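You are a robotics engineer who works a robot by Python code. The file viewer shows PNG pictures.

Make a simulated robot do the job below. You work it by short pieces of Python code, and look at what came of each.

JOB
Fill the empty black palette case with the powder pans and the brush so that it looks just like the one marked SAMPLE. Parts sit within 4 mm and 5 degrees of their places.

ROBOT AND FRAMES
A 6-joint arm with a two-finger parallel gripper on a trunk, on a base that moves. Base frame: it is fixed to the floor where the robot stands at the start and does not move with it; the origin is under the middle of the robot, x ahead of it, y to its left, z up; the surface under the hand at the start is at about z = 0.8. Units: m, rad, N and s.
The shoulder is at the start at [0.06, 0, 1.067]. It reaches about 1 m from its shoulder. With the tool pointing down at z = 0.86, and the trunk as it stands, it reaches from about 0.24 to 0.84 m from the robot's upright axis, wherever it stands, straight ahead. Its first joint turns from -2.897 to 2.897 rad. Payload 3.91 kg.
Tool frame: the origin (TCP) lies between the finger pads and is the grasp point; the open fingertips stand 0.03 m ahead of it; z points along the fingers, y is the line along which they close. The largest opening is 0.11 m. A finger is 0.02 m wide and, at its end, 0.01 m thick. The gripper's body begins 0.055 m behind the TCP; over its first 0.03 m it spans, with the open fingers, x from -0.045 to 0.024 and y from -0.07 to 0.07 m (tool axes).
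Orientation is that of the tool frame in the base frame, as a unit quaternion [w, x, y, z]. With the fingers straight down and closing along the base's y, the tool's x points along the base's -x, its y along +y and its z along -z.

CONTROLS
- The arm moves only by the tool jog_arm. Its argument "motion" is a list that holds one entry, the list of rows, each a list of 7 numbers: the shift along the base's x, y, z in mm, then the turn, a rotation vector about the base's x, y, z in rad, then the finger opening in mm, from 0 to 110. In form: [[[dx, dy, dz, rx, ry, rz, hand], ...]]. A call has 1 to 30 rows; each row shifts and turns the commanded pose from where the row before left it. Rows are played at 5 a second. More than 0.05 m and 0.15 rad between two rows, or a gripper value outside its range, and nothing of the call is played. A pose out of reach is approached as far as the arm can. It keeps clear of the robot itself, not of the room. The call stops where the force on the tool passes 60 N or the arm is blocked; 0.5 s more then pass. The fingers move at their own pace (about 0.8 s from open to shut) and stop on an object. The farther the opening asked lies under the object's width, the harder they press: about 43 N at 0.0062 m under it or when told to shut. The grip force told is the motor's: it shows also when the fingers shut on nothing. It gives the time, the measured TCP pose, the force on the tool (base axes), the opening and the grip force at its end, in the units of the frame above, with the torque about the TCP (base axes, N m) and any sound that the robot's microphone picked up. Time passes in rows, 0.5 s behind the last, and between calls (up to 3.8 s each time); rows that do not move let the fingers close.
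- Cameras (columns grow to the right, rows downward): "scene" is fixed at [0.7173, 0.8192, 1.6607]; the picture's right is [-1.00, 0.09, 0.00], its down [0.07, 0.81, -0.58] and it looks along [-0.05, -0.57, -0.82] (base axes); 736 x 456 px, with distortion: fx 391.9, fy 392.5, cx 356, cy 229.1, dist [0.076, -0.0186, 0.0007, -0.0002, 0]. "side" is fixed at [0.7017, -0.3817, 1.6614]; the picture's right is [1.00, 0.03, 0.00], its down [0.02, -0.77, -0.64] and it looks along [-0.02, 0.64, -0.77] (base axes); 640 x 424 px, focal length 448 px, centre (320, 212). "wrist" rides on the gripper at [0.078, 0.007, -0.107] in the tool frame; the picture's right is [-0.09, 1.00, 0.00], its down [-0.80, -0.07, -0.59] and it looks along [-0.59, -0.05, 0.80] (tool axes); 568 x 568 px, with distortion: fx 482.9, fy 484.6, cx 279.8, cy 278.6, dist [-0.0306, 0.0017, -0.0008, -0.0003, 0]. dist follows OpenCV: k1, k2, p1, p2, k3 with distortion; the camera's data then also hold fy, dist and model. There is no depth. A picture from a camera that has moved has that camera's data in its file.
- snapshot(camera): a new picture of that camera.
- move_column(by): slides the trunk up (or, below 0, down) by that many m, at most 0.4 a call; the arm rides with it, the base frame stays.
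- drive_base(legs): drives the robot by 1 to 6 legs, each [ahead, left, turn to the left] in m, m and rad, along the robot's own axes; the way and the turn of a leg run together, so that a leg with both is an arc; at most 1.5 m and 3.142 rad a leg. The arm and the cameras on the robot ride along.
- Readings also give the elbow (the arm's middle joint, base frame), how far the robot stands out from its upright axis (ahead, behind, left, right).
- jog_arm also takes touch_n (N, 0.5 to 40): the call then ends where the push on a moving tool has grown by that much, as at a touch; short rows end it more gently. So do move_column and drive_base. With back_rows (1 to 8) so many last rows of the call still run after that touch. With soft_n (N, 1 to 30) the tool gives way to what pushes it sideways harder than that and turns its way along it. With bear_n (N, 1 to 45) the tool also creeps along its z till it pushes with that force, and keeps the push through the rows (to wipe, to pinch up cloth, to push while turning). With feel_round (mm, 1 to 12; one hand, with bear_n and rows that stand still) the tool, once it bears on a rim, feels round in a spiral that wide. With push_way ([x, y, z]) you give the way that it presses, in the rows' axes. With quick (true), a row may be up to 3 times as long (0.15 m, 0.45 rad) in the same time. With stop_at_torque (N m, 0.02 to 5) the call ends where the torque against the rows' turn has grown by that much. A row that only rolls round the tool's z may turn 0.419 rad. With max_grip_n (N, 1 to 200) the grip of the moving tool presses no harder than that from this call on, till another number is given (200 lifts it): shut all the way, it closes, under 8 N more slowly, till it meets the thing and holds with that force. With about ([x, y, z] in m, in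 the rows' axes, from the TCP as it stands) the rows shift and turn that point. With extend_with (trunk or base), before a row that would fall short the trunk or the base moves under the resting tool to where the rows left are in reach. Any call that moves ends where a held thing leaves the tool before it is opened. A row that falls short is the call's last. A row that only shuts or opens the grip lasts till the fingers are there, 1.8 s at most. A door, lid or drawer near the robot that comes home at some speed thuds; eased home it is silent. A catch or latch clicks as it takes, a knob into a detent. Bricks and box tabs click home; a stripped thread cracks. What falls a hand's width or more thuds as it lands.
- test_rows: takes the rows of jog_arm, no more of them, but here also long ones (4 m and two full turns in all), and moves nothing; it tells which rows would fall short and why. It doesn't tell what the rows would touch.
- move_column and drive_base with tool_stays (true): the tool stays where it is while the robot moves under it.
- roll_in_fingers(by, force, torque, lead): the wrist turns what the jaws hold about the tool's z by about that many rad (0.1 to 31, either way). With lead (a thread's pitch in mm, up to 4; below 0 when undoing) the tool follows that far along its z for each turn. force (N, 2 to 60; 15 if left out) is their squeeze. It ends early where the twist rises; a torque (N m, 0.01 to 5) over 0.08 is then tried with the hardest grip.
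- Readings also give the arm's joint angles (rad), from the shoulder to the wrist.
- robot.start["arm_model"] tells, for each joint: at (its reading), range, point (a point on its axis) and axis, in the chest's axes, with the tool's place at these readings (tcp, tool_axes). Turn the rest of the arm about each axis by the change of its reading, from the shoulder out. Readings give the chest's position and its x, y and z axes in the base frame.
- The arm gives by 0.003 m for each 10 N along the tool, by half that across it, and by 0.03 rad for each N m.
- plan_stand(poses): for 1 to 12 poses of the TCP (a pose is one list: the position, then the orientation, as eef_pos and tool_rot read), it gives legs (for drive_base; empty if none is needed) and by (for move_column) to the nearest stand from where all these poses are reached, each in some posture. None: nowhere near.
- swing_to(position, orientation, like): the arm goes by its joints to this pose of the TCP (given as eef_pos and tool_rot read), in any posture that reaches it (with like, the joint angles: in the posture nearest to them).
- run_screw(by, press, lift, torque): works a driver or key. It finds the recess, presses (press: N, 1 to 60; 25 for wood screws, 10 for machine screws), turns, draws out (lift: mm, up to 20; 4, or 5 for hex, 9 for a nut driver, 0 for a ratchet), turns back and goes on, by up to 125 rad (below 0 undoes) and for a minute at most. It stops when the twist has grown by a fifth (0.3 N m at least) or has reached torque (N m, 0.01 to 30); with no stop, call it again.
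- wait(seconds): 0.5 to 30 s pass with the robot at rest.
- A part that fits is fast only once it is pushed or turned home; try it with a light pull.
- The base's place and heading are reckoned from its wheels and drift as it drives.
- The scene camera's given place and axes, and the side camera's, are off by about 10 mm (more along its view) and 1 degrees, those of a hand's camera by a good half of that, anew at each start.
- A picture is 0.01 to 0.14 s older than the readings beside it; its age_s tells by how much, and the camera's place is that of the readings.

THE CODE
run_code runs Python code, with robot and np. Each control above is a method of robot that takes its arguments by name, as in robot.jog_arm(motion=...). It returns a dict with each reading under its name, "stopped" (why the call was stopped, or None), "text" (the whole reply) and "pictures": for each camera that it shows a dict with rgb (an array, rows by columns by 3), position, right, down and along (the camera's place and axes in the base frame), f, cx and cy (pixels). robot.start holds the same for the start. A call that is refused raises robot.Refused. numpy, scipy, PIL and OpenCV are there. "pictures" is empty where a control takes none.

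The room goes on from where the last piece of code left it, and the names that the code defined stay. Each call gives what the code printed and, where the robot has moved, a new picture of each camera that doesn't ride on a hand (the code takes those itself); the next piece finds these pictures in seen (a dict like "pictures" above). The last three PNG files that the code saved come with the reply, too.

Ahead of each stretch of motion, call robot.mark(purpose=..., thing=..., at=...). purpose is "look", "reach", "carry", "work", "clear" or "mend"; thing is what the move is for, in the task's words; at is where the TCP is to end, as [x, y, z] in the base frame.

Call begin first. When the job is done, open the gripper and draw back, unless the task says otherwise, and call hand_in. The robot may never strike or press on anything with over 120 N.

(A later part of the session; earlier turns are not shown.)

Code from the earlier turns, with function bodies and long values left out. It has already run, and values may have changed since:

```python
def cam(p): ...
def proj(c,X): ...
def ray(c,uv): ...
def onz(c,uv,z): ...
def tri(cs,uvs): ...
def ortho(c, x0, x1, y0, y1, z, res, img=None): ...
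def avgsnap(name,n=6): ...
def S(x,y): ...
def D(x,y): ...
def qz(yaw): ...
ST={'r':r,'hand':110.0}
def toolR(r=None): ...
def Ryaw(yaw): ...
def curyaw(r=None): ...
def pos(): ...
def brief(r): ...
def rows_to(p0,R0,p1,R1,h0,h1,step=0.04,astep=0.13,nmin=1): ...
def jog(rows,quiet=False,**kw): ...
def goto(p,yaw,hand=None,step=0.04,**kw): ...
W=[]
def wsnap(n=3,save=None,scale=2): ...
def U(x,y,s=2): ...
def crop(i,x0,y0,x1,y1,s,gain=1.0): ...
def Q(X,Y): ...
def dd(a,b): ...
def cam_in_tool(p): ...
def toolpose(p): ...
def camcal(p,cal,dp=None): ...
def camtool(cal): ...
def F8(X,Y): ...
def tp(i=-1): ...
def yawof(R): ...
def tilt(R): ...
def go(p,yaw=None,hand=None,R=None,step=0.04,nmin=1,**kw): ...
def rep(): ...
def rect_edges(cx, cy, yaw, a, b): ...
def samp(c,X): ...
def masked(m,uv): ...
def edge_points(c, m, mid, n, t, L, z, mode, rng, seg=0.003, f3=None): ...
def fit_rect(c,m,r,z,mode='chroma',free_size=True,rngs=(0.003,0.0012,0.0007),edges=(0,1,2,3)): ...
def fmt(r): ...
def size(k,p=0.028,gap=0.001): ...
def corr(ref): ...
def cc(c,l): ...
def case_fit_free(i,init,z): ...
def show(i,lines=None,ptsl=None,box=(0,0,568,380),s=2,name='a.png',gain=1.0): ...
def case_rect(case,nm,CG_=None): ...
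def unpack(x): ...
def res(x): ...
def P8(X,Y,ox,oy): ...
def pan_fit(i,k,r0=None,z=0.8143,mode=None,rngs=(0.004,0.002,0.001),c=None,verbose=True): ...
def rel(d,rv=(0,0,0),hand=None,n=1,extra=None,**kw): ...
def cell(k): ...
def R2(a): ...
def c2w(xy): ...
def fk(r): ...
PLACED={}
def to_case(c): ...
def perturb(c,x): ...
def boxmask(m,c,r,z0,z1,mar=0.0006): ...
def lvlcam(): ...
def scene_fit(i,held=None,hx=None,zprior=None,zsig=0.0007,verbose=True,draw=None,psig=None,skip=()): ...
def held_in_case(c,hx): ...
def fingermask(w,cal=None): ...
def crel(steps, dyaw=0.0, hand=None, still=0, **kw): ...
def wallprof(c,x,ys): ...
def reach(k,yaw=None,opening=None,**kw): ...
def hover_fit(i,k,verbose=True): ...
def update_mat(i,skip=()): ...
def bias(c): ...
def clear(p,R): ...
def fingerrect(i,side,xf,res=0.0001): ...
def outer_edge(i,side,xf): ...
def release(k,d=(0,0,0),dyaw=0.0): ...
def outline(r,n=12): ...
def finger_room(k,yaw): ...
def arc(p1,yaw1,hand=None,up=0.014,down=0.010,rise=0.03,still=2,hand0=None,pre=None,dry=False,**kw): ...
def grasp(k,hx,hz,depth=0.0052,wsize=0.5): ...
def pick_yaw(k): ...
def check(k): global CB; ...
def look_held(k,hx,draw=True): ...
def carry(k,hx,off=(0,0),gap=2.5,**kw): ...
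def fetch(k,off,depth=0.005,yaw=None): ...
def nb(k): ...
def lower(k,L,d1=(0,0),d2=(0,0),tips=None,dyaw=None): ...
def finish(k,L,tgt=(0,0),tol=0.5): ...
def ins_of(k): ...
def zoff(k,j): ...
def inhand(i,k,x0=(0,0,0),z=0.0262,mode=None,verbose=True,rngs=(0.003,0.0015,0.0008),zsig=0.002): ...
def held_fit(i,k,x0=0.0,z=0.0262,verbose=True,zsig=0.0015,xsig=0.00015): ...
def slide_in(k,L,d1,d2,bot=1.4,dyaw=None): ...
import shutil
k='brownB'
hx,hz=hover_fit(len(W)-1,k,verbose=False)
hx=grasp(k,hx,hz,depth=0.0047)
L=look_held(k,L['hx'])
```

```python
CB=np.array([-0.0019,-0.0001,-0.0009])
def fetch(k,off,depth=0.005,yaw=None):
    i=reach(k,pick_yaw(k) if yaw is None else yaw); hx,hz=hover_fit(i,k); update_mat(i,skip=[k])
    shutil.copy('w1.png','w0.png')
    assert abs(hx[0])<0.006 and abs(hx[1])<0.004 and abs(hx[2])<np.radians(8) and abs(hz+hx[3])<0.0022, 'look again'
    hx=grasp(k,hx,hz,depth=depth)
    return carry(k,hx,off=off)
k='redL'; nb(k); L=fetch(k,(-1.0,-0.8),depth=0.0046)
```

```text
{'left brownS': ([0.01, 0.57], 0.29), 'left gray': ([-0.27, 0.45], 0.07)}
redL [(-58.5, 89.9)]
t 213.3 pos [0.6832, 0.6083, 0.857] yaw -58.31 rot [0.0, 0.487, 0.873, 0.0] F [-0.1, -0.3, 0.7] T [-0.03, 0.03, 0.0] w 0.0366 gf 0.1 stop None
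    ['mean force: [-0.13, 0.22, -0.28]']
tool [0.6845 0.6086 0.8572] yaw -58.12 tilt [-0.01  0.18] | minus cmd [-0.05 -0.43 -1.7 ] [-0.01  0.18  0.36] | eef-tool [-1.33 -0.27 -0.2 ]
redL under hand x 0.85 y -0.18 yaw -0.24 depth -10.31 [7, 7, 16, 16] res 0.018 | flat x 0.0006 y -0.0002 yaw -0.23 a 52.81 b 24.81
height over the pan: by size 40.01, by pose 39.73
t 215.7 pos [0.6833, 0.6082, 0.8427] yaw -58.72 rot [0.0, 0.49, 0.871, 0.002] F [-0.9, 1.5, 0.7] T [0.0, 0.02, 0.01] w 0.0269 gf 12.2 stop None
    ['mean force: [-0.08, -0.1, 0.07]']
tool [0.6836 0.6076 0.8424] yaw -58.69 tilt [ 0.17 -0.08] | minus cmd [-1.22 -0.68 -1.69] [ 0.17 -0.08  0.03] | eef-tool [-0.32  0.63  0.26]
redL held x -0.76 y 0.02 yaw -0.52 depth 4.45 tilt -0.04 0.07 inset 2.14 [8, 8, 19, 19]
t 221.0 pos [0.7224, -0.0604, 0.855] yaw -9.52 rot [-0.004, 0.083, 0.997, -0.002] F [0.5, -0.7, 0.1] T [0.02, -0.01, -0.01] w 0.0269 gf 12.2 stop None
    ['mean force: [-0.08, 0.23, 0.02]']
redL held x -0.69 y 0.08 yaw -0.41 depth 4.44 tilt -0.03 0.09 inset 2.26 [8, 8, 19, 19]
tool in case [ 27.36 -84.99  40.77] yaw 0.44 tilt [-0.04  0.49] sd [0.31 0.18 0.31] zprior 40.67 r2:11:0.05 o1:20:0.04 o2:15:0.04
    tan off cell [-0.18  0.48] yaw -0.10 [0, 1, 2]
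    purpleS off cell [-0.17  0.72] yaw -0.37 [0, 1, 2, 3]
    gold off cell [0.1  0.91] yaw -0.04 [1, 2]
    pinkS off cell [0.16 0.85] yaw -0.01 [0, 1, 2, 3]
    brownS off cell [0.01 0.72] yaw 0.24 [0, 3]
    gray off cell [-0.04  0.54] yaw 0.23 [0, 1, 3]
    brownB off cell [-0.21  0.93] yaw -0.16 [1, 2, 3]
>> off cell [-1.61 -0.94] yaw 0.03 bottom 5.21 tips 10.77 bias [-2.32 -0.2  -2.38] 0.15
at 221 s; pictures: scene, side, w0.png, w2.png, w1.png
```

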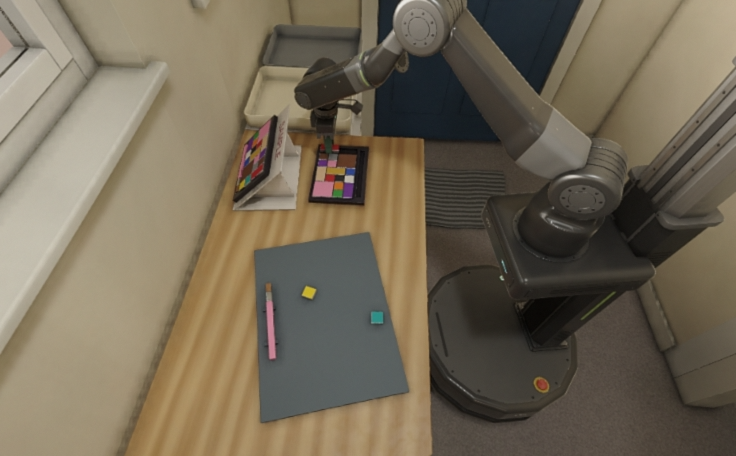

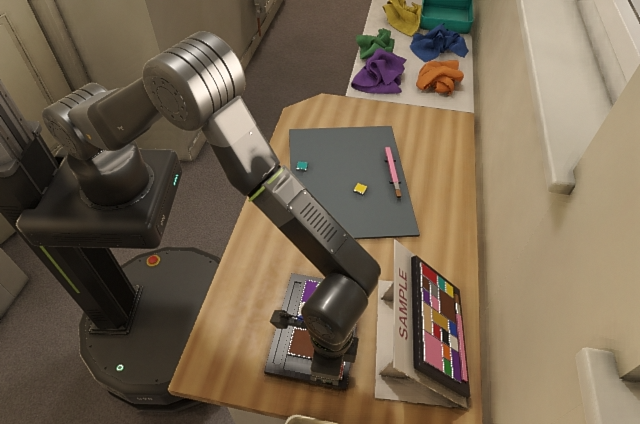

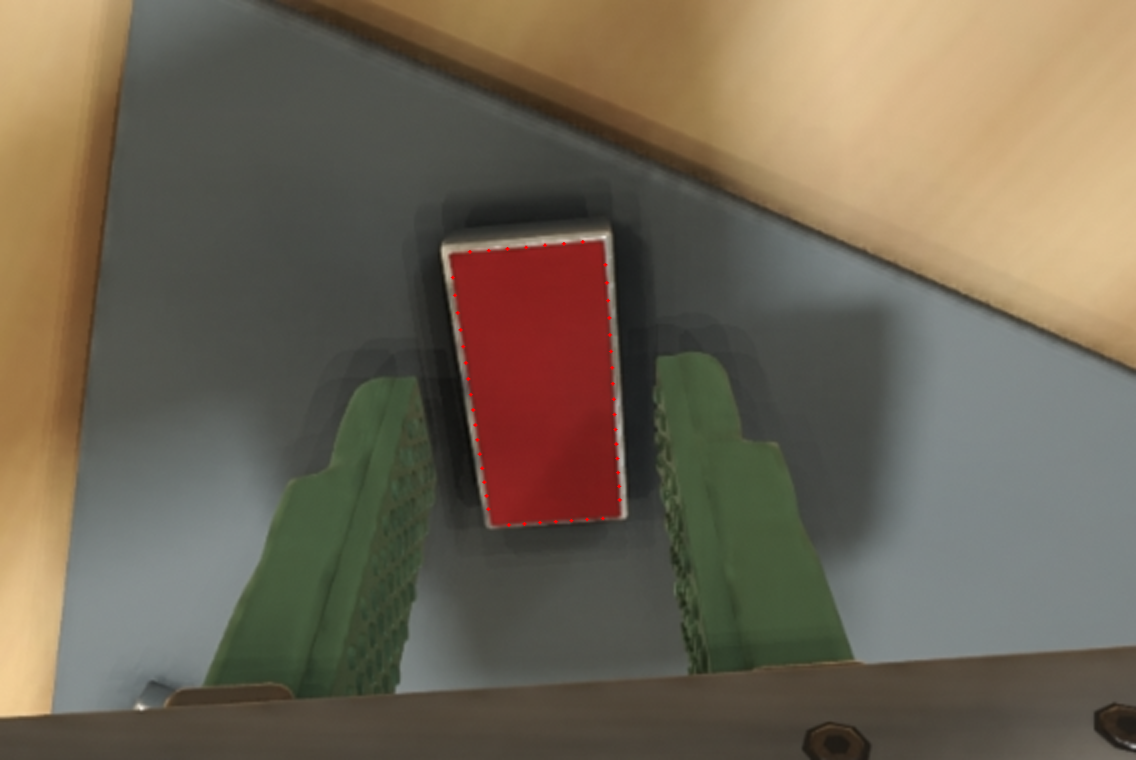

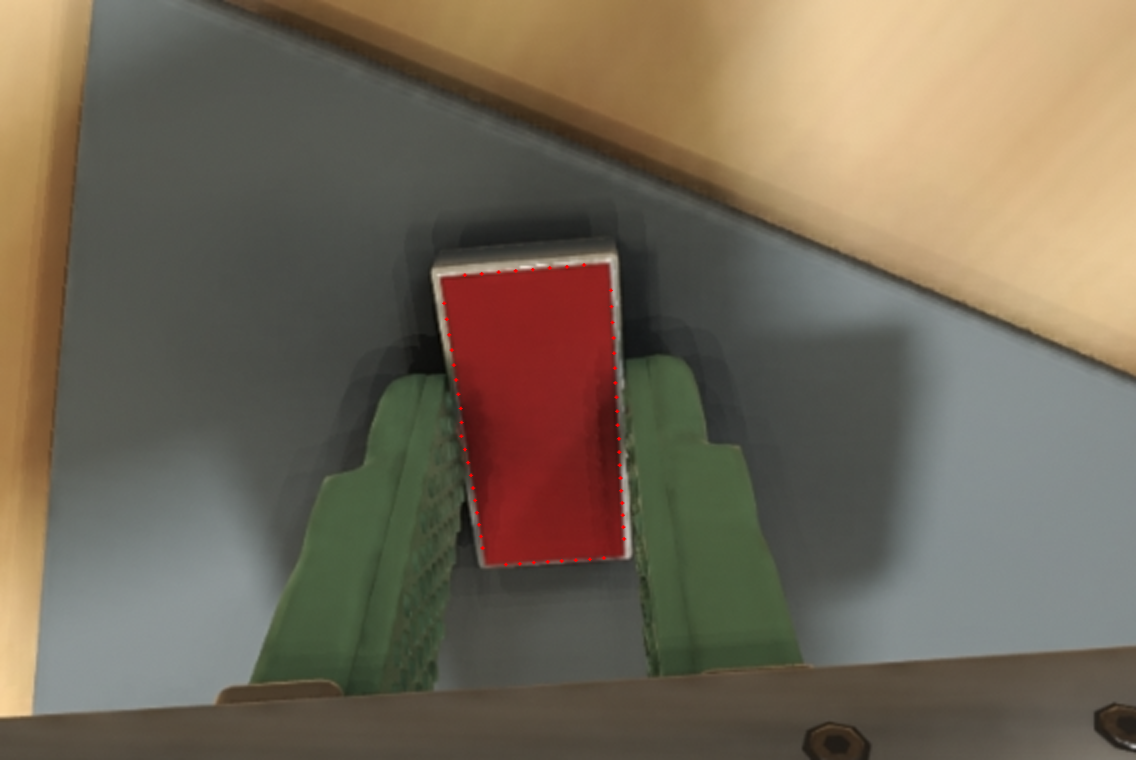

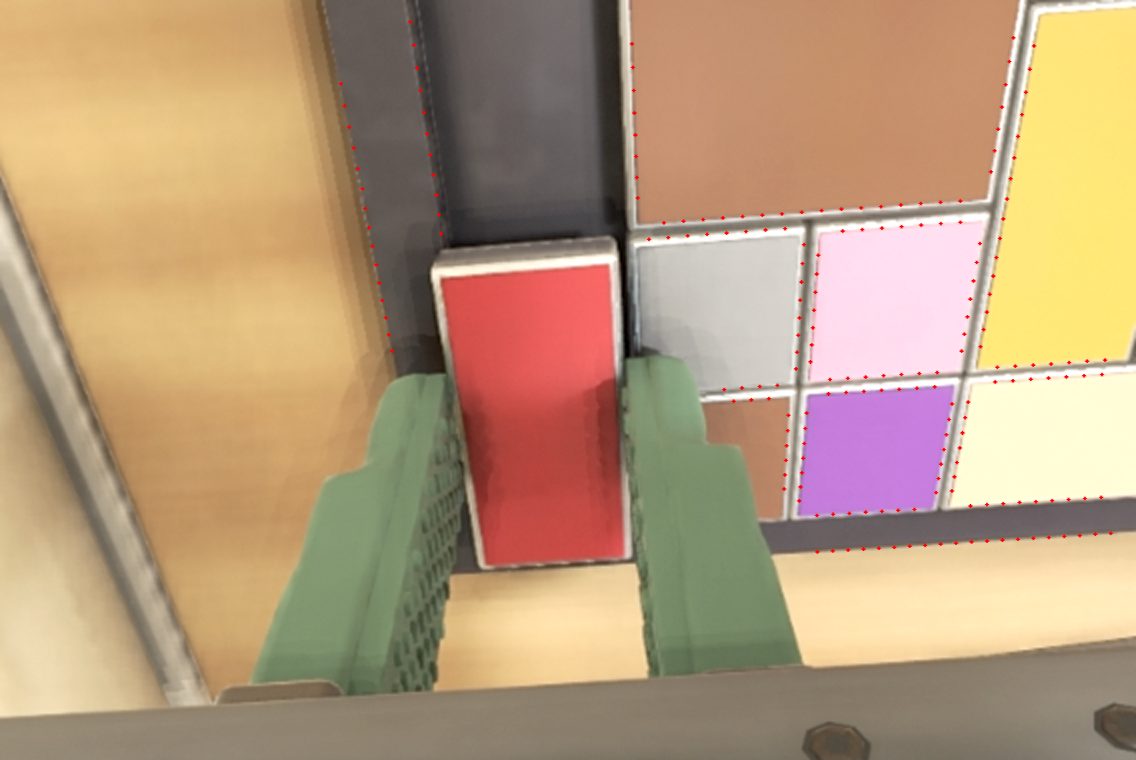

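```python
L=slide_in(k,L,(0.5,0.8),(0.2,0.6),bot=1.0,dyaw=0)
```

```text
t 222.6 pos [0.724, -0.0598, 0.8523] yaw -9.52 rot [-0.004, 0.083, 0.997, -0.002] F [-0.4, -0.4, 0.0] T [0.01, -0.04, 0.0] w 0.0269 gf 11.9 stop None
    ['mean force: [-0.11, 0.28, -0.34]']
redL held x -0.66 y 0.07 yaw -0.45 depth 4.42 tilt -0.05 0.03 inset 2.20 [8, 8, 19, 19]
tool in case [ 28.06 -83.36  38.32] yaw 0.42 tilt [-0.02  0.52] sd [0.25 0.17 0.28] zprior 37.60 r2:10:0.05 o1:20:0.01 o2:16:0.04
    tan off cell [-0.22  0.53] yaw -0.05 [0, 1, 2]
    purpleS off cell [-0.18  0.73] yaw -0.37 [0, 1, 2, 3]
    gold off cell [0.1  0.97] yaw -0.08 [1, 2]
    pinkS off cell [0.14 0.87] yaw -0.06 [0, 1, 2, 3]
    brownS off cell [0.01 0.76] yaw 0.13 [3]
    gray off cell [-0.05  0.59] yaw 0.36 [0, 1, 3]
    brownB off cell [-0.24  0.98] yaw -0.17 [1, 2, 3]
>> off cell [-0.88  0.69] yaw -0.03 bottom 2.74 tips 8.32 bias [-2.28  0.02 -0.62] 0.12
at 223 s; pictures: scene, side, w1.png
```

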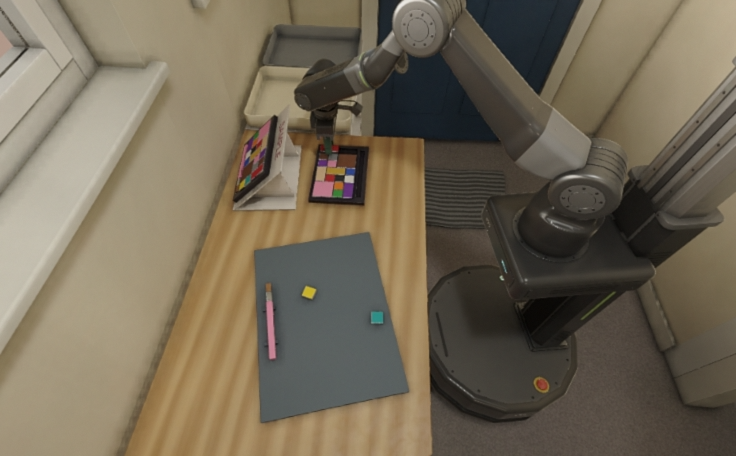

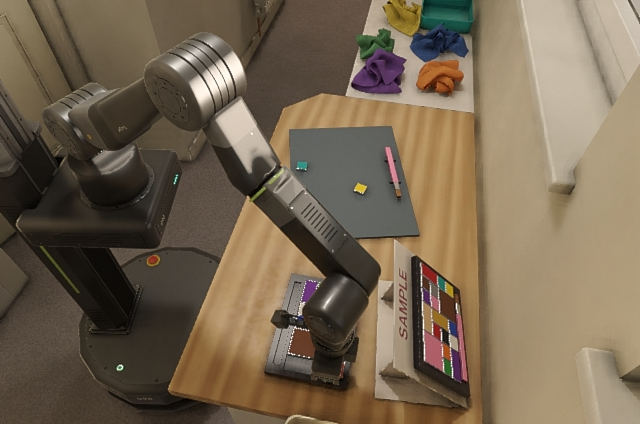

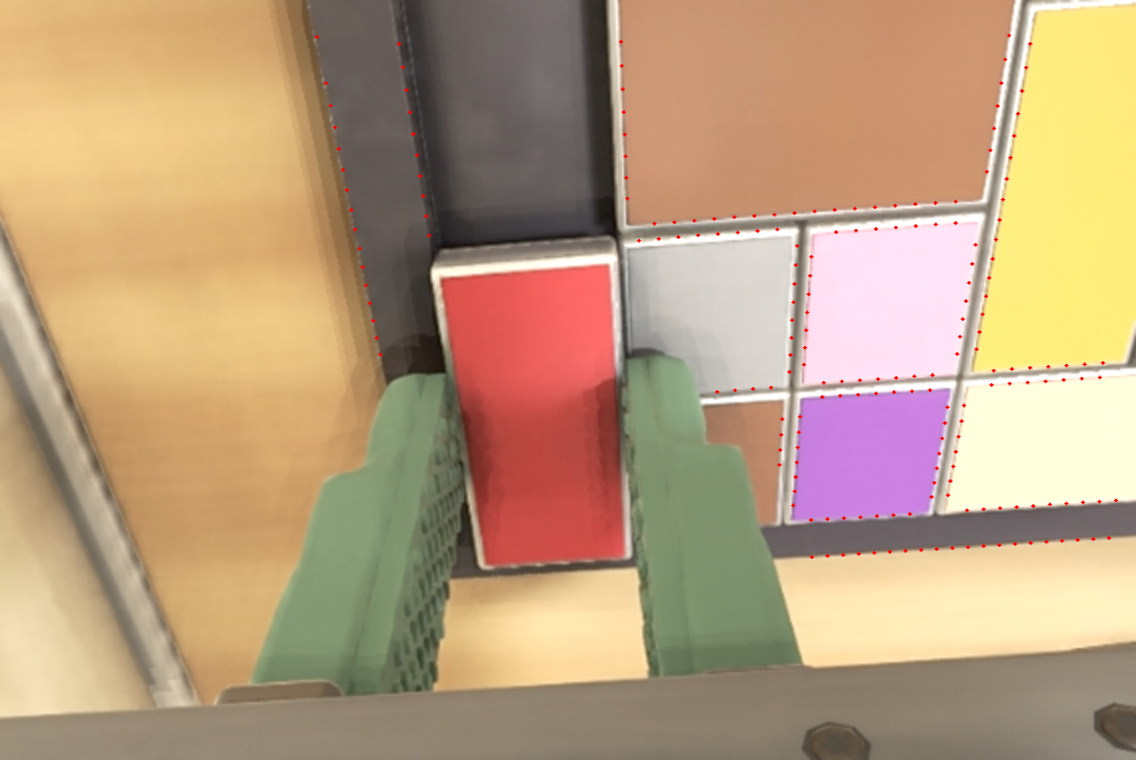

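```python
crel([(0,-0.1,-1.4),(0,0,-1.2),(0,0,-0.75),(0.5,0,0)],still=2,touch_n=4.5)
L=look_held(k,L['hx'])
if not ST['r']['stopped'] and L['bot']<-0.1 and -0.8<L['off'][0]<0.3 and L['off'][1]>-0.2: c=release(k)
```

```text
t 224.0 pos [0.7241, -0.0609, 0.8495] yaw -9.52 rot [-0.004, 0.083, 0.997, -0.002] F [-1.1, -0.1, -0.8] T [-0.02, 0.06, -0.02] w 0.0269 gf 11.6 stop None
    ['mean force: [-1.88, -0.22, 0.27]']
redL held x -0.62 y 0.07 yaw -0.40 depth 4.34 tilt -0.03 0.02 inset 2.22 [8, 8, 19, 19]
tool in case [ 28.4  -83.66  34.7 ] yaw 0.42 tilt [-0.03  0.58] sd [0.23 0.13 0.24] zprior 34.52 r2:9:0.06 o1:29:0.02 o2:17:0.03
    tan off cell [-0.23  0.51] yaw -0.03 [0, 1, 2]
    purpleS off cell [-0.17  0.76] yaw -0.42 [0, 1, 2, 3]
    gold off cell [0.08 0.95] yaw -0.06 [1, 2]
    pinkS off cell [0.16 0.88] yaw -0.02 [0, 1, 2, 3]
    brownS off cell [0.01 0.79] yaw 0.18 [3]
    gray off cell [-0.04  0.61] yaw 0.35 [0, 1, 3]
    brownB off cell [-0.21  0.97] yaw -0.13 [1, 2, 3]
>> off cell [-0.55  0.39] yaw 0.02 bottom -0.95 tips 4.70 bias [-2.47 -0.14 -0.89] 0.12
t 224.8 pos [0.7241, -0.0606, 0.8495] yaw -9.40 rot [0.001, 0.082, 0.997, 0.0] F [-0.1, 0.6, -0.6] T [-0.04, 0.0, -0.01] w 0.0326 gf 0.1 stop None
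    ['mean force: [-0.75, -0.08, 0.23]']
tool in case [ 28.45 -83.29  34.59] yaw 0.46 tilt [0.08 0.2 ] sd [0.19 0.12 0.18] zprior 34.31 r2:9:0.06 o1:31:-0.01 o2:17:0.01
    tan off cell [-0.22  0.58] yaw -0.04 [0, 1, 2]
    purpleS off cell [-0.16  0.77] yaw -0.42 [0, 1, 2, 3]
    gold off cell [0.09 0.97] yaw -0.02 [1, 2]
    pinkS off cell [0.18 0.88] yaw -0.03 [0, 1, 2, 3]
    gray off cell [0.02 0.58] yaw 0.36 [0, 1, 2, 3]
    brownB off cell [-0.18  0.94] yaw -0.11 [1, 2, 3]
    redL off cell [-0.25  0.47] yaw 0.28 [0, 1, 2, 3]
bias [-2.36  0.21 -1.  ]
at 225 s; pictures: scene, side, w1.png
```

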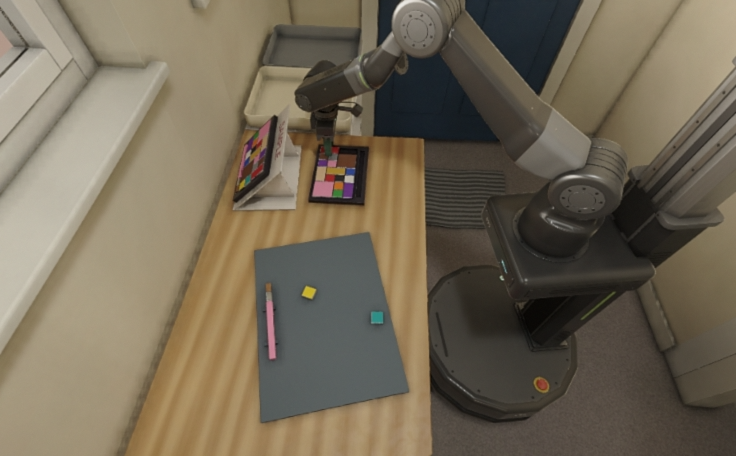

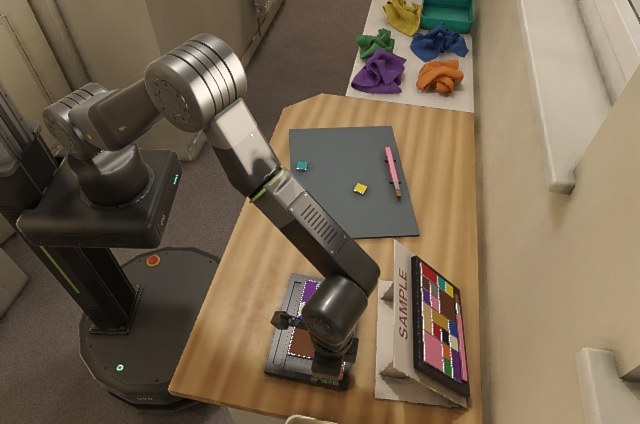

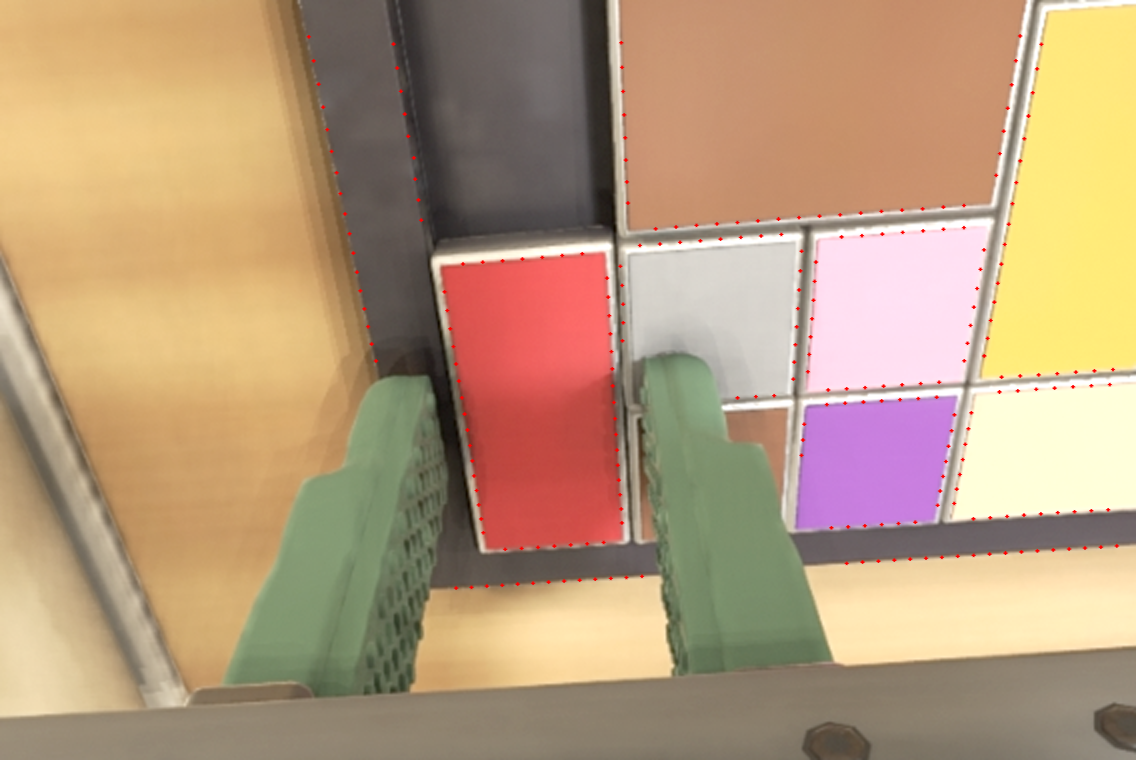

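```python
CB=np.array([-0.0021,0.0,-0.0011])
k='teal'; nb(k); L=fetch(k,(-1.2,0.0),depth=0.0046)
```

```text
{'far redL': ([-0.25, 0.47], 0.28), 'left brownB': ([-0.18, 0.94], -0.11)}
teal [(-7.5, 137.3), (-97.5, 125.6), (82.5, 125.6)]
t 229.3 pos [0.6495, 0.4815, 0.8573] yaw -7.68 rot [0.0, 0.067, 0.998, 0.001] F [0.1, 0.2, 1.4] T [0.03, 0.01, 0.03] w 0.0362 gf 0.0 stop None
    ['mean force: [0.08, -0.05, 0.05]']
tool [0.6483 0.4819 0.8566] yaw -7.61 tilt [ 0.09 -0.02] | minus cmd [-1.38 -1.11 -2.31] [ 0.09 -0.02 -0.07] | eef-tool [ 1.22 -0.41  0.71]
teal under hand x -0.47 y -0.47 yaw 0.16 depth -9.30 [7, 7, 7, 7] res 0.027 | flat x -0.0002 y -0.0005 yaw 0.19 a 24.96 b 25.00
height over the pan: by size 39.00, by pose 39.63
t 231.6 pos [0.6478, 0.4812, 0.8426] yaw -7.22 rot [-0.002, 0.063, 0.998, 0.002] F [-0.1, 0.4, 2.6] T [-0.03, -0.02, 0.0] w 0.0267 gf 12.9 stop None
    ['mean force: [0.0, 0.23, 0.64]']
tool [0.6499 0.4826 0.8412] yaw -7.17 tilt [0.3  0.21] | minus cmd [ 0.59  0.02 -3.46] [0.3  0.21 0.21] | eef-tool [-2.08 -1.4   1.37]
teal held x -0.77 y 0.07 yaw -0.17 depth 4.47 tilt 0.06 0.04 inset 2.18 [8, 8, 7, 6]
t 236.4 pos [0.6822, -0.0531, 0.8575] yaw -9.87 rot [0.0, 0.086, 0.996, 0.002] F [0.2, 0.2, 0.3] T [-0.05, -0.04, 0.01] w 0.0267 gf 12.4 stop None
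    ['mean force: [-0.04, 0.17, 0.05]']
teal held x -0.76 y 0.04 yaw -0.41 depth 4.88 tilt 0.07 -0.70 inset 2.15 [8, 8, 8, 8]
tool in case [-13.76 -84.65  43.72] yaw 0.17 tilt [0.3  0.22] sd [0.14 0.2  0.32] zprior 42.04 r0:9:0.07 r2:9:0.07 o2:14:0.00 s1:31:-0.06
    tan off cell [0.5  0.62] yaw 0.01 [0, 2]
    purpleS off cell [0.58 0.79] yaw -0.32 [0, 3]
    redS off cell [0.74 1.56] yaw 0.10 [1, 2]
    black off cell [1.12 0.59] yaw 0.09 [2]
    gold off cell [0.82 0.93] yaw -0.00 [0, 1, 2, 3]
    pinkS off cell [0.91 0.88] yaw -0.09 [0, 1, 2, 3]
    blue off cell [0.22 0.85] yaw -0.24 [0, 1, 2]
    gray off cell [0.02 0.63] yaw 0.32 [3]
    brownB off cell [0.55 0.95] yaw -0.10 [0, 1, 2, 3]
    redL off cell [-0.25  0.47] yaw 0.32 [2]
>> off cell [-0.64 -0.45] yaw -0.23 bottom 8.60 tips 13.72 bias [-1.54 -0.69  0.39] 0.22
at 236 s; pictures: scene, side, w0.png, w2.png, w1.png
```

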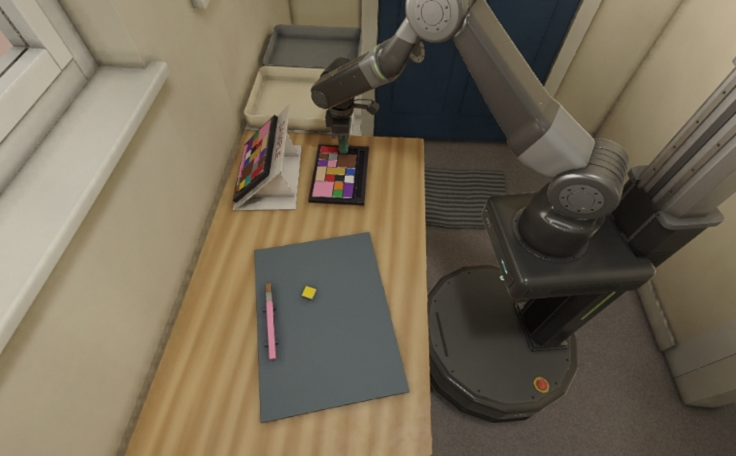

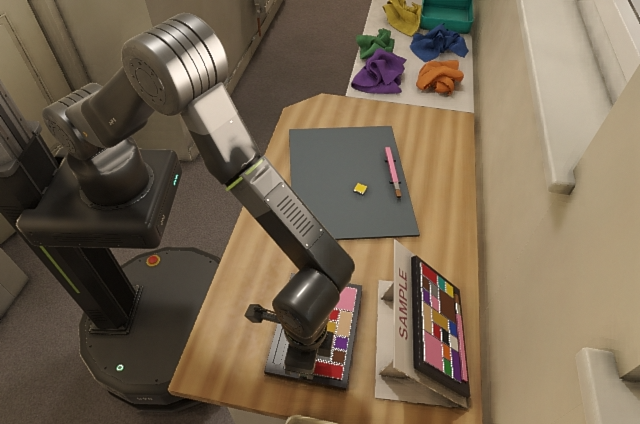

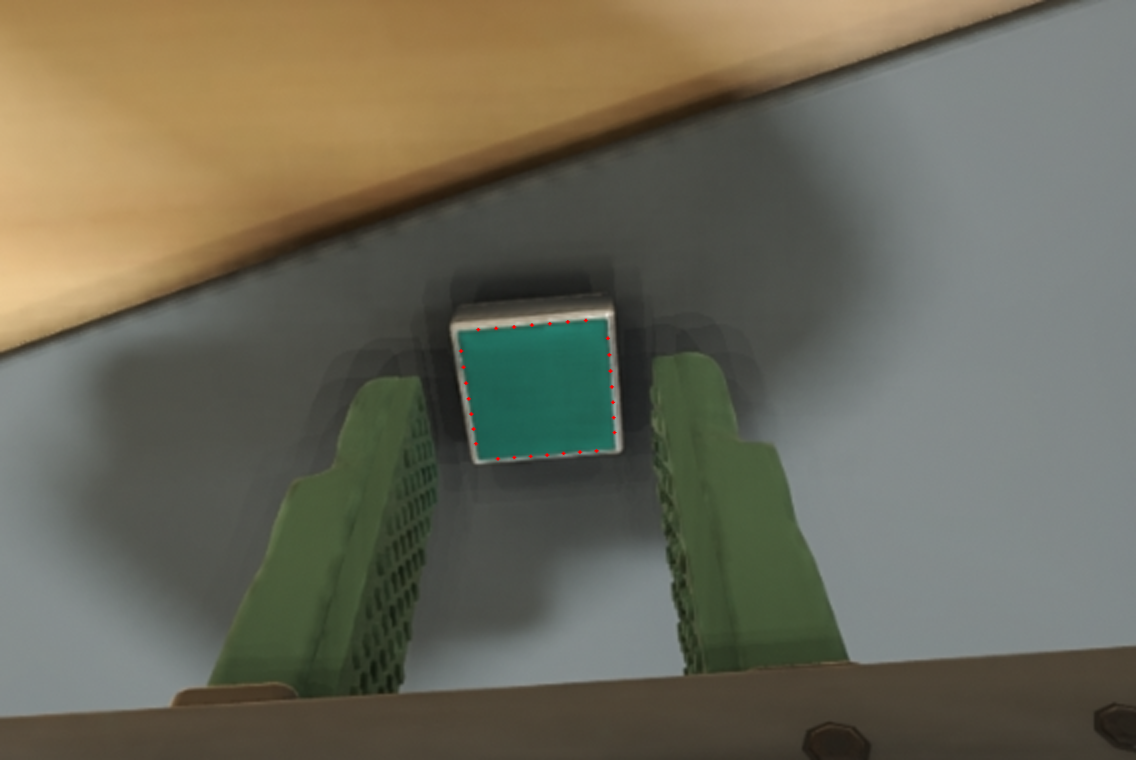

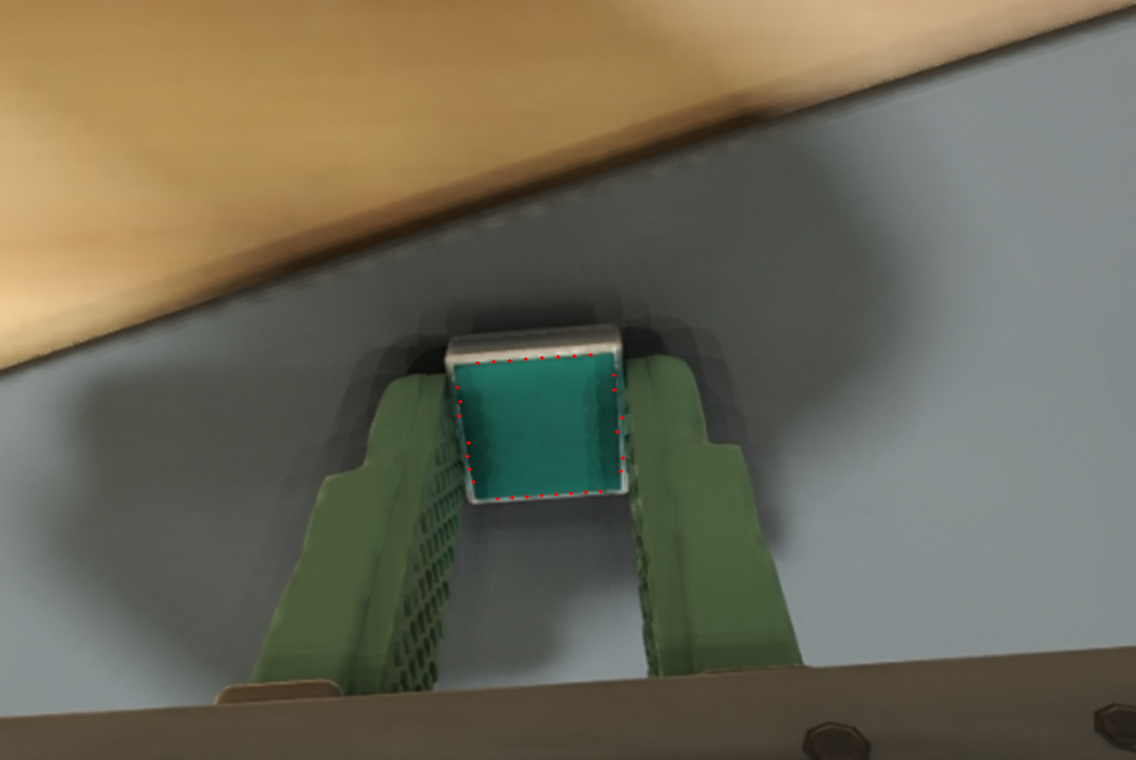

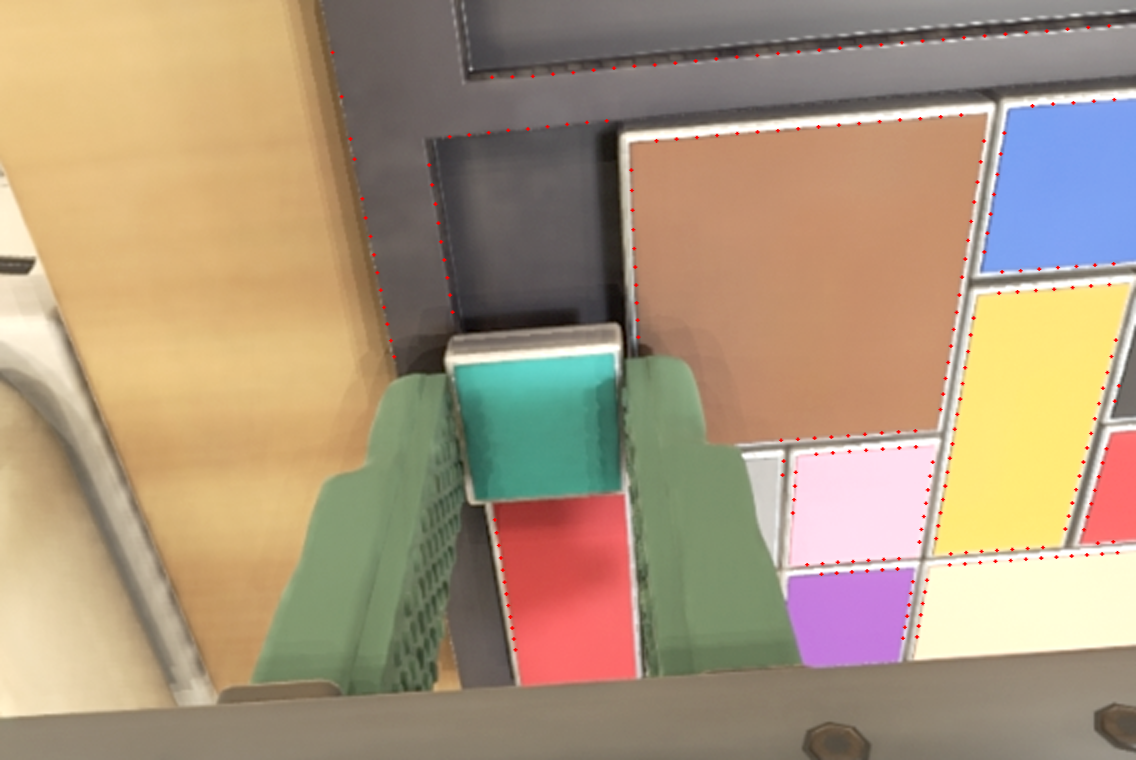

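```python
import inspect
L=look_held(k,L['hx'])
print({a:b for a,b in L.items() if a in('off','yaw','bot','tips')})
print({n:np.round((PLACED[n][:2]-cell(n))*1e3,2) for n in PLACED})
```

```text
teal held x -0.76 y 0.05 yaw -0.40 depth 4.88 tilt 0.07 -0.68 inset 2.14 [8, 8, 8, 8]
tool in case [-13.74 -84.68  43.67] yaw 0.18 tilt [0.33 0.24] sd [0.14 0.21 0.33] zprior 42.04 r0:9:0.07 r2:9:0.06 o2:16:0.01 s1:31:-0.06
    tan off cell [0.45 0.61] yaw -0.02 [0, 2]
    purpleS off cell [0.54 0.78] yaw -0.30 [0, 3]
    redS off cell [0.73 1.56] yaw 0.09 [1, 2]
    black off cell [1.12 0.59] yaw 0.09 [2]
    gold off cell [0.81 0.93] yaw -0.01 [0, 1, 2, 3]
    pinkS off cell [0.89 0.88] yaw -0.08 [0, 1, 2, 3]
    blue off cell [0.22 0.85] yaw -0.24 [0, 1, 2]
    gray off cell [0.02 0.62] yaw 0.32 [3]
    brownB off cell [0.54 0.94] yaw -0.09 [0, 1, 2, 3]
    redL off cell [-0.25  0.48] yaw 0.31 [2]
>> off cell [-0.63 -0.45] yaw -0.22 bottom 8.56 tips 13.67 bias [-1.52 -0.71  0.35] 0.23
{'off': array([-0.63473986, -0.4502872 ]), 'yaw': np.float64(-0.0038903896848854285), 'tips': np.float64(13.672668478083017), 'bot': np.float64(8.555921822864532)}
{'pinkB': array([0.57, 0.7 ]), 'tan': array([-0.22,  0.58]), 'purpleS': array([-0.16,  0.77]), 'green': array([0.48, 0.24]), 'orange': array([0.86, 0.72]), 'purpleL': array([0.54, 0.93]), 'redS': array([0.85, 1.04]), 'black': array([1.12, 0.14]), 'gold': array([0.09, 0.97]), 'pinkS': array([0.18, 0.88]), 'white': array([0.78, 0.59]), 'blue': array([0.22, 0.51]), 'brownS': array([0.01, 0.57]), 'gray': array([0.02, 0.58]), 'brownB': array([-0.18,  0.94]), 'redL': array([-0.25,  0.47])}
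at 236 s; pictures: w1.png
```

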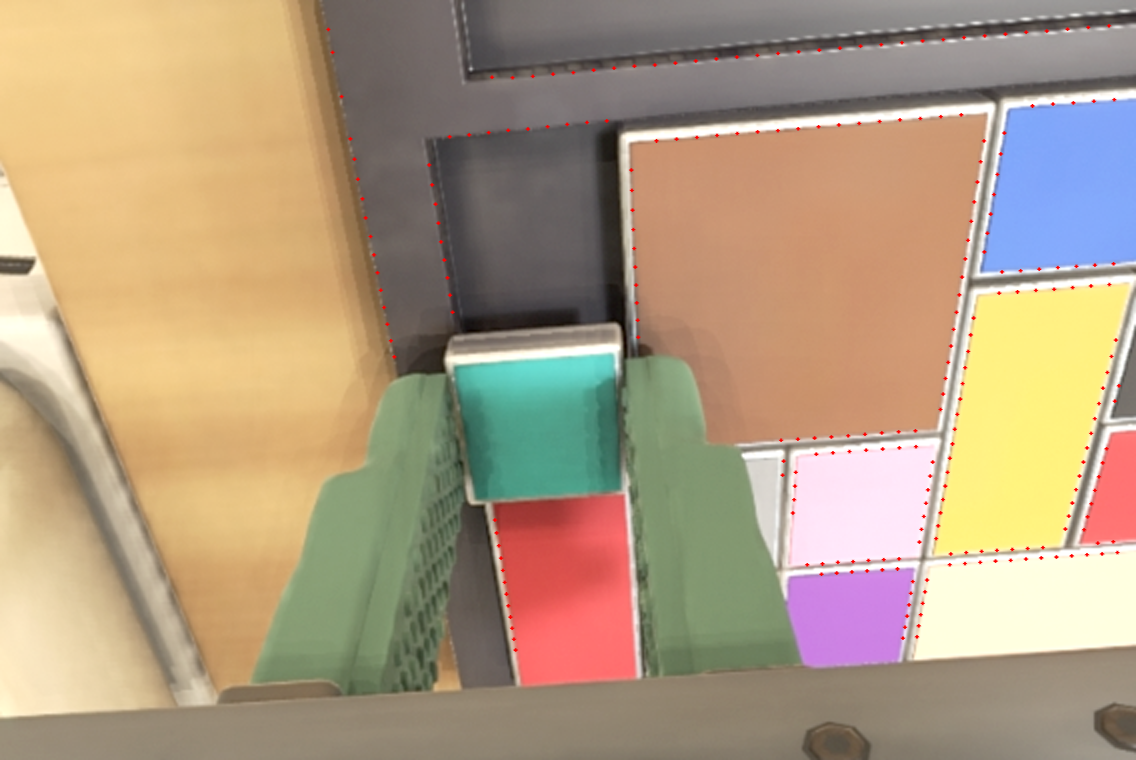

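```python
L=slide_in(k,L,(0,0.7),(0.9,0.3),bot=2.6)
```

```text
t 237.9 pos [0.6833, -0.053, 0.8503] yaw -9.87 rot [0.0, 0.086, 0.996, 0.002] F [-0.2, -0.2, 0.1] T [0.0, -0.03, -0.05] w 0.0267 gf 11.9 stop None
    ['mean force: [0.14, 0.1, -0.02]']
teal held x -0.77 y 0.04 yaw -0.28 depth 4.87 tilt 0.04 -0.63 inset 2.15 [8, 8, 8, 8]
tool in case [-12.78 -83.29  36.47] yaw 0.15 tilt [0.27 0.28] sd [0.13 0.17 0.28] zprior 35.14 r0:8:0.00 r2:9:0.05 o2:17:0.02 s1:30:-0.05
    tan off cell [0.44 0.55] yaw -0.02 [0, 2]
    purpleS off cell [0.53 0.81] yaw -0.35 [0, 3]
    redS off cell [0.85 1.54] yaw 0.05 [2]
    gold off cell [0.83 0.94] yaw -0.03 [0, 1, 2, 3]
    pinkS off cell [0.9 0.9] yaw -0.04 [0, 1, 2, 3]
    blue off cell [0.25 0.92] yaw -0.27 [0, 1, 2]
    brownB off cell [0.57 0.99] yaw -0.15 [0, 1, 2, 3]
    redL off cell [-0.25  0.55] yaw 0.30 [2]
>> off cell [0.31 0.9 ] yaw -0.13 bottom 1.34 tips 6.47 bias [-1.39 -0.34 -0.91] -0.02
at 238 s; pictures: scene, side, w1.png
```

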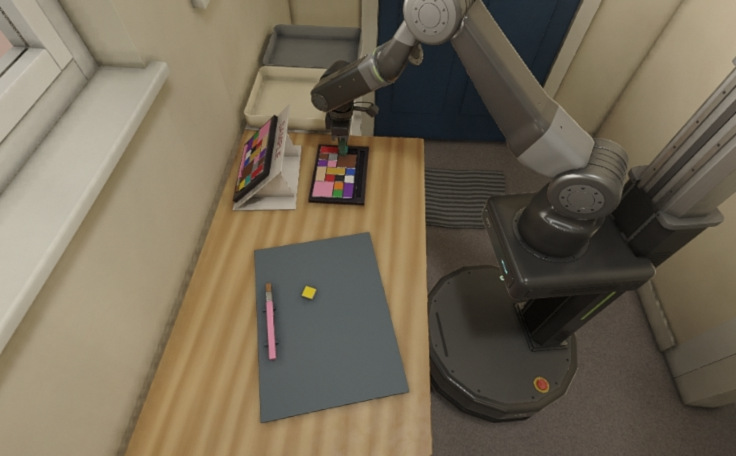

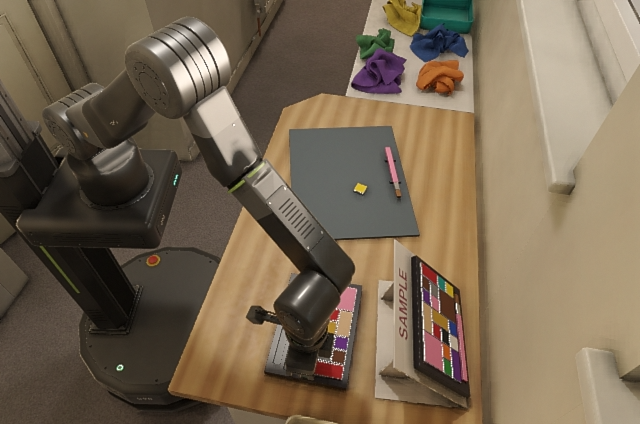

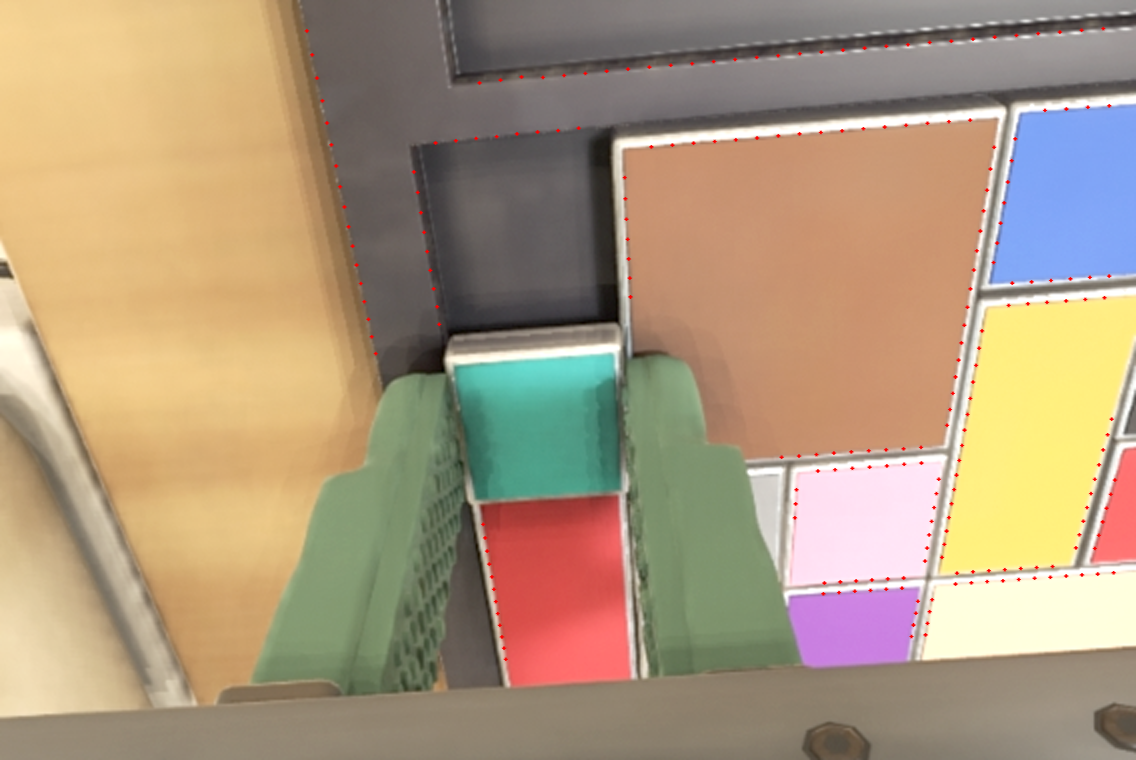

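```python
crel([(0.35,-0.1,-1.0),(0,0,-0.7)],still=2,touch_n=4.5)
L=look_held(k,L['hx'])
```

```text
t 238.9 pos [0.6834, -0.0536, 0.8484] yaw -9.87 rot [0.0, 0.086, 0.996, 0.002] F [0.0, 0.7, -1.1] T [0.02, -0.02, -0.02] w 0.0267 gf 12.8 stop None
    ['mean force: [-0.08, -0.33, -0.28]']
teal held x -0.77 y 0.03 yaw -0.20 depth 4.88 tilt 0.03 -0.64 inset 2.15 [8, 8, 8, 8]
tool in case [-12.52 -83.37  34.84] yaw 0.17 tilt [0.33 0.29] sd [0.13 0.17 0.29] zprior 33.90 r0:9:0.03 r2:8:0.03 o2:17:0.05 s1:30:-0.05
    tan off cell [0.41 0.61] yaw -0.02 [0, 2]
    purpleS off cell [0.55 0.8 ] yaw -0.45 [0, 3]
    redS off cell [0.85 1.57] yaw 0.07 [2]
    gold off cell [0.84 0.95] yaw -0.01 [0, 1, 2, 3]
    pinkS off cell [0.91 0.9 ] yaw -0.00 [0, 1, 2, 3]
    blue off cell [0.25 0.92] yaw -0.31 [0, 1, 2]
    brownB off cell [0.55 0.98] yaw -0.12 [0, 1, 2, 3]
    redL off cell [-0.25  0.56] yaw 0.01 [2]
>> off cell [0.55 0.85] yaw -0.03 bottom -0.28 tips 4.84 bias [-1.48 -0.31 -0.83] -0.00
at 239 s; pictures: scene, side, w1.png
```

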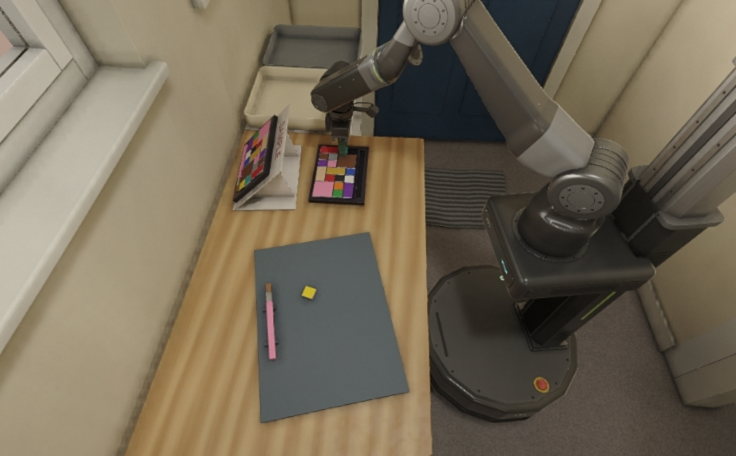

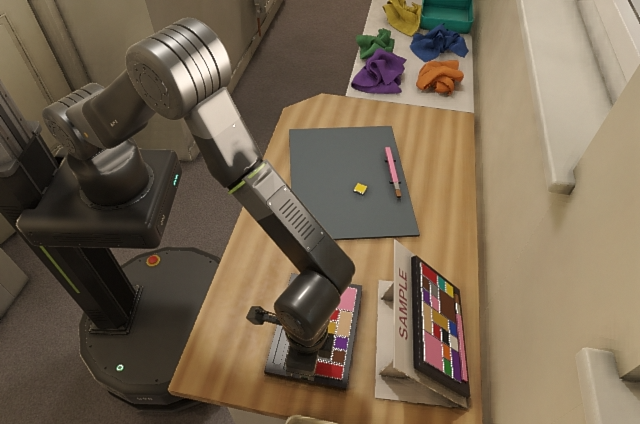

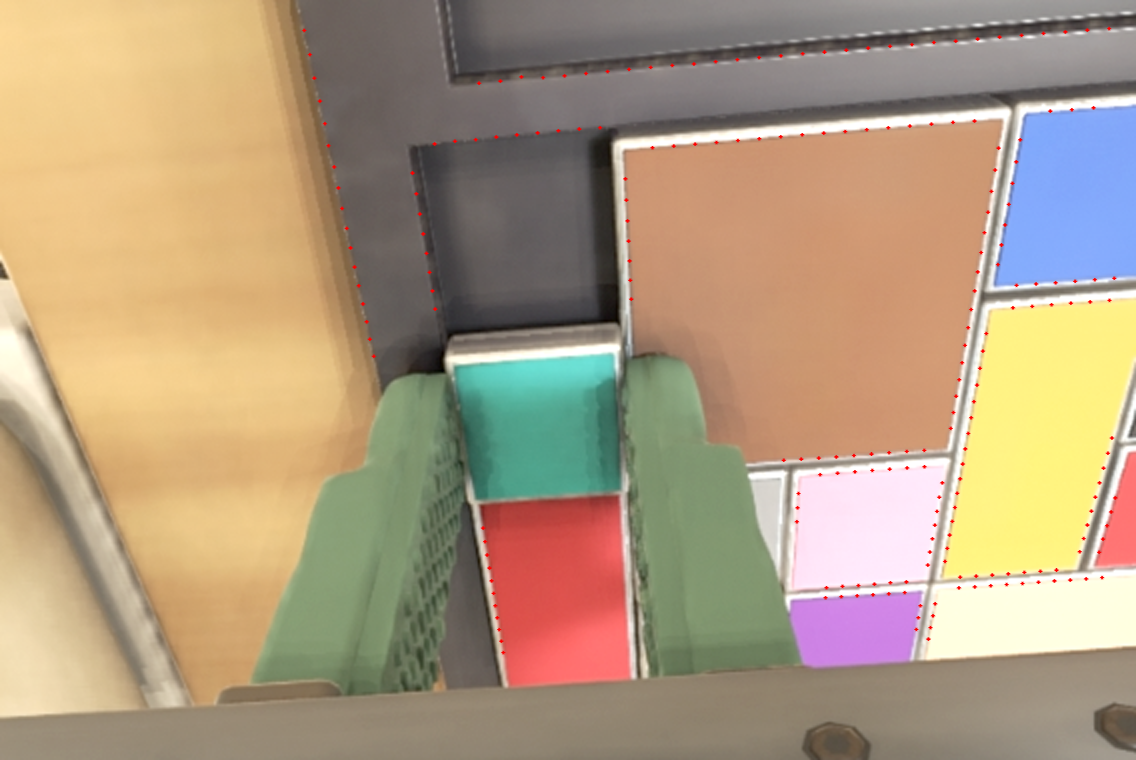

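```python
c=release(k)
```

```text
t 239.5 pos [0.6832, -0.0532, 0.8484] yaw -9.52 rot [-0.001, 0.083, 0.997, 0.002] F [-0.5, -0.5, 0.3] T [0.01, 0.01, -0.01] w 0.0329 gf 0.0 stop None
    ['mean force: [-0.18, -0.04, -0.02]']
tool in case [-12.8  -82.96  35.14] yaw 0.39 tilt [0.25 0.43] sd [0.12 0.14 0.22] zprior 33.94 r0:9:0.02 r2:8:0.04 o2:17:0.06 s1:30:-0.07
    tan off cell [0.37 0.56] yaw 0.08 [0, 2]
    purpleS off cell [0.53 0.76] yaw -0.57 [0, 3]
    redS off cell [0.85 1.53] yaw -0.03 [2]
    gold off cell [0.85 0.97] yaw -0.13 [0, 1, 2, 3]
    pinkS off cell [0.92 0.94] yaw -0.26 [0, 1, 3]
    blue off cell [0.28 1.01] yaw -0.31 [0, 1, 2]
    brownS off cell [0.01 1.3 ] yaw 0.25 [2]
    gray off cell [0.02 0.66] yaw 0.28 [2]
    brownB off cell [0.55 1.06] yaw -0.13 [0, 1, 2, 3]
    redL off cell [0.75 0.47] yaw -0.03 [0, 2, 3]
    teal off cell [0.79 1.04] yaw 0.16 [0, 1, 2, 3]
bias [-1.69  0.15 -0.53]
at 240 s; pictures: scene, side, w1.png
```

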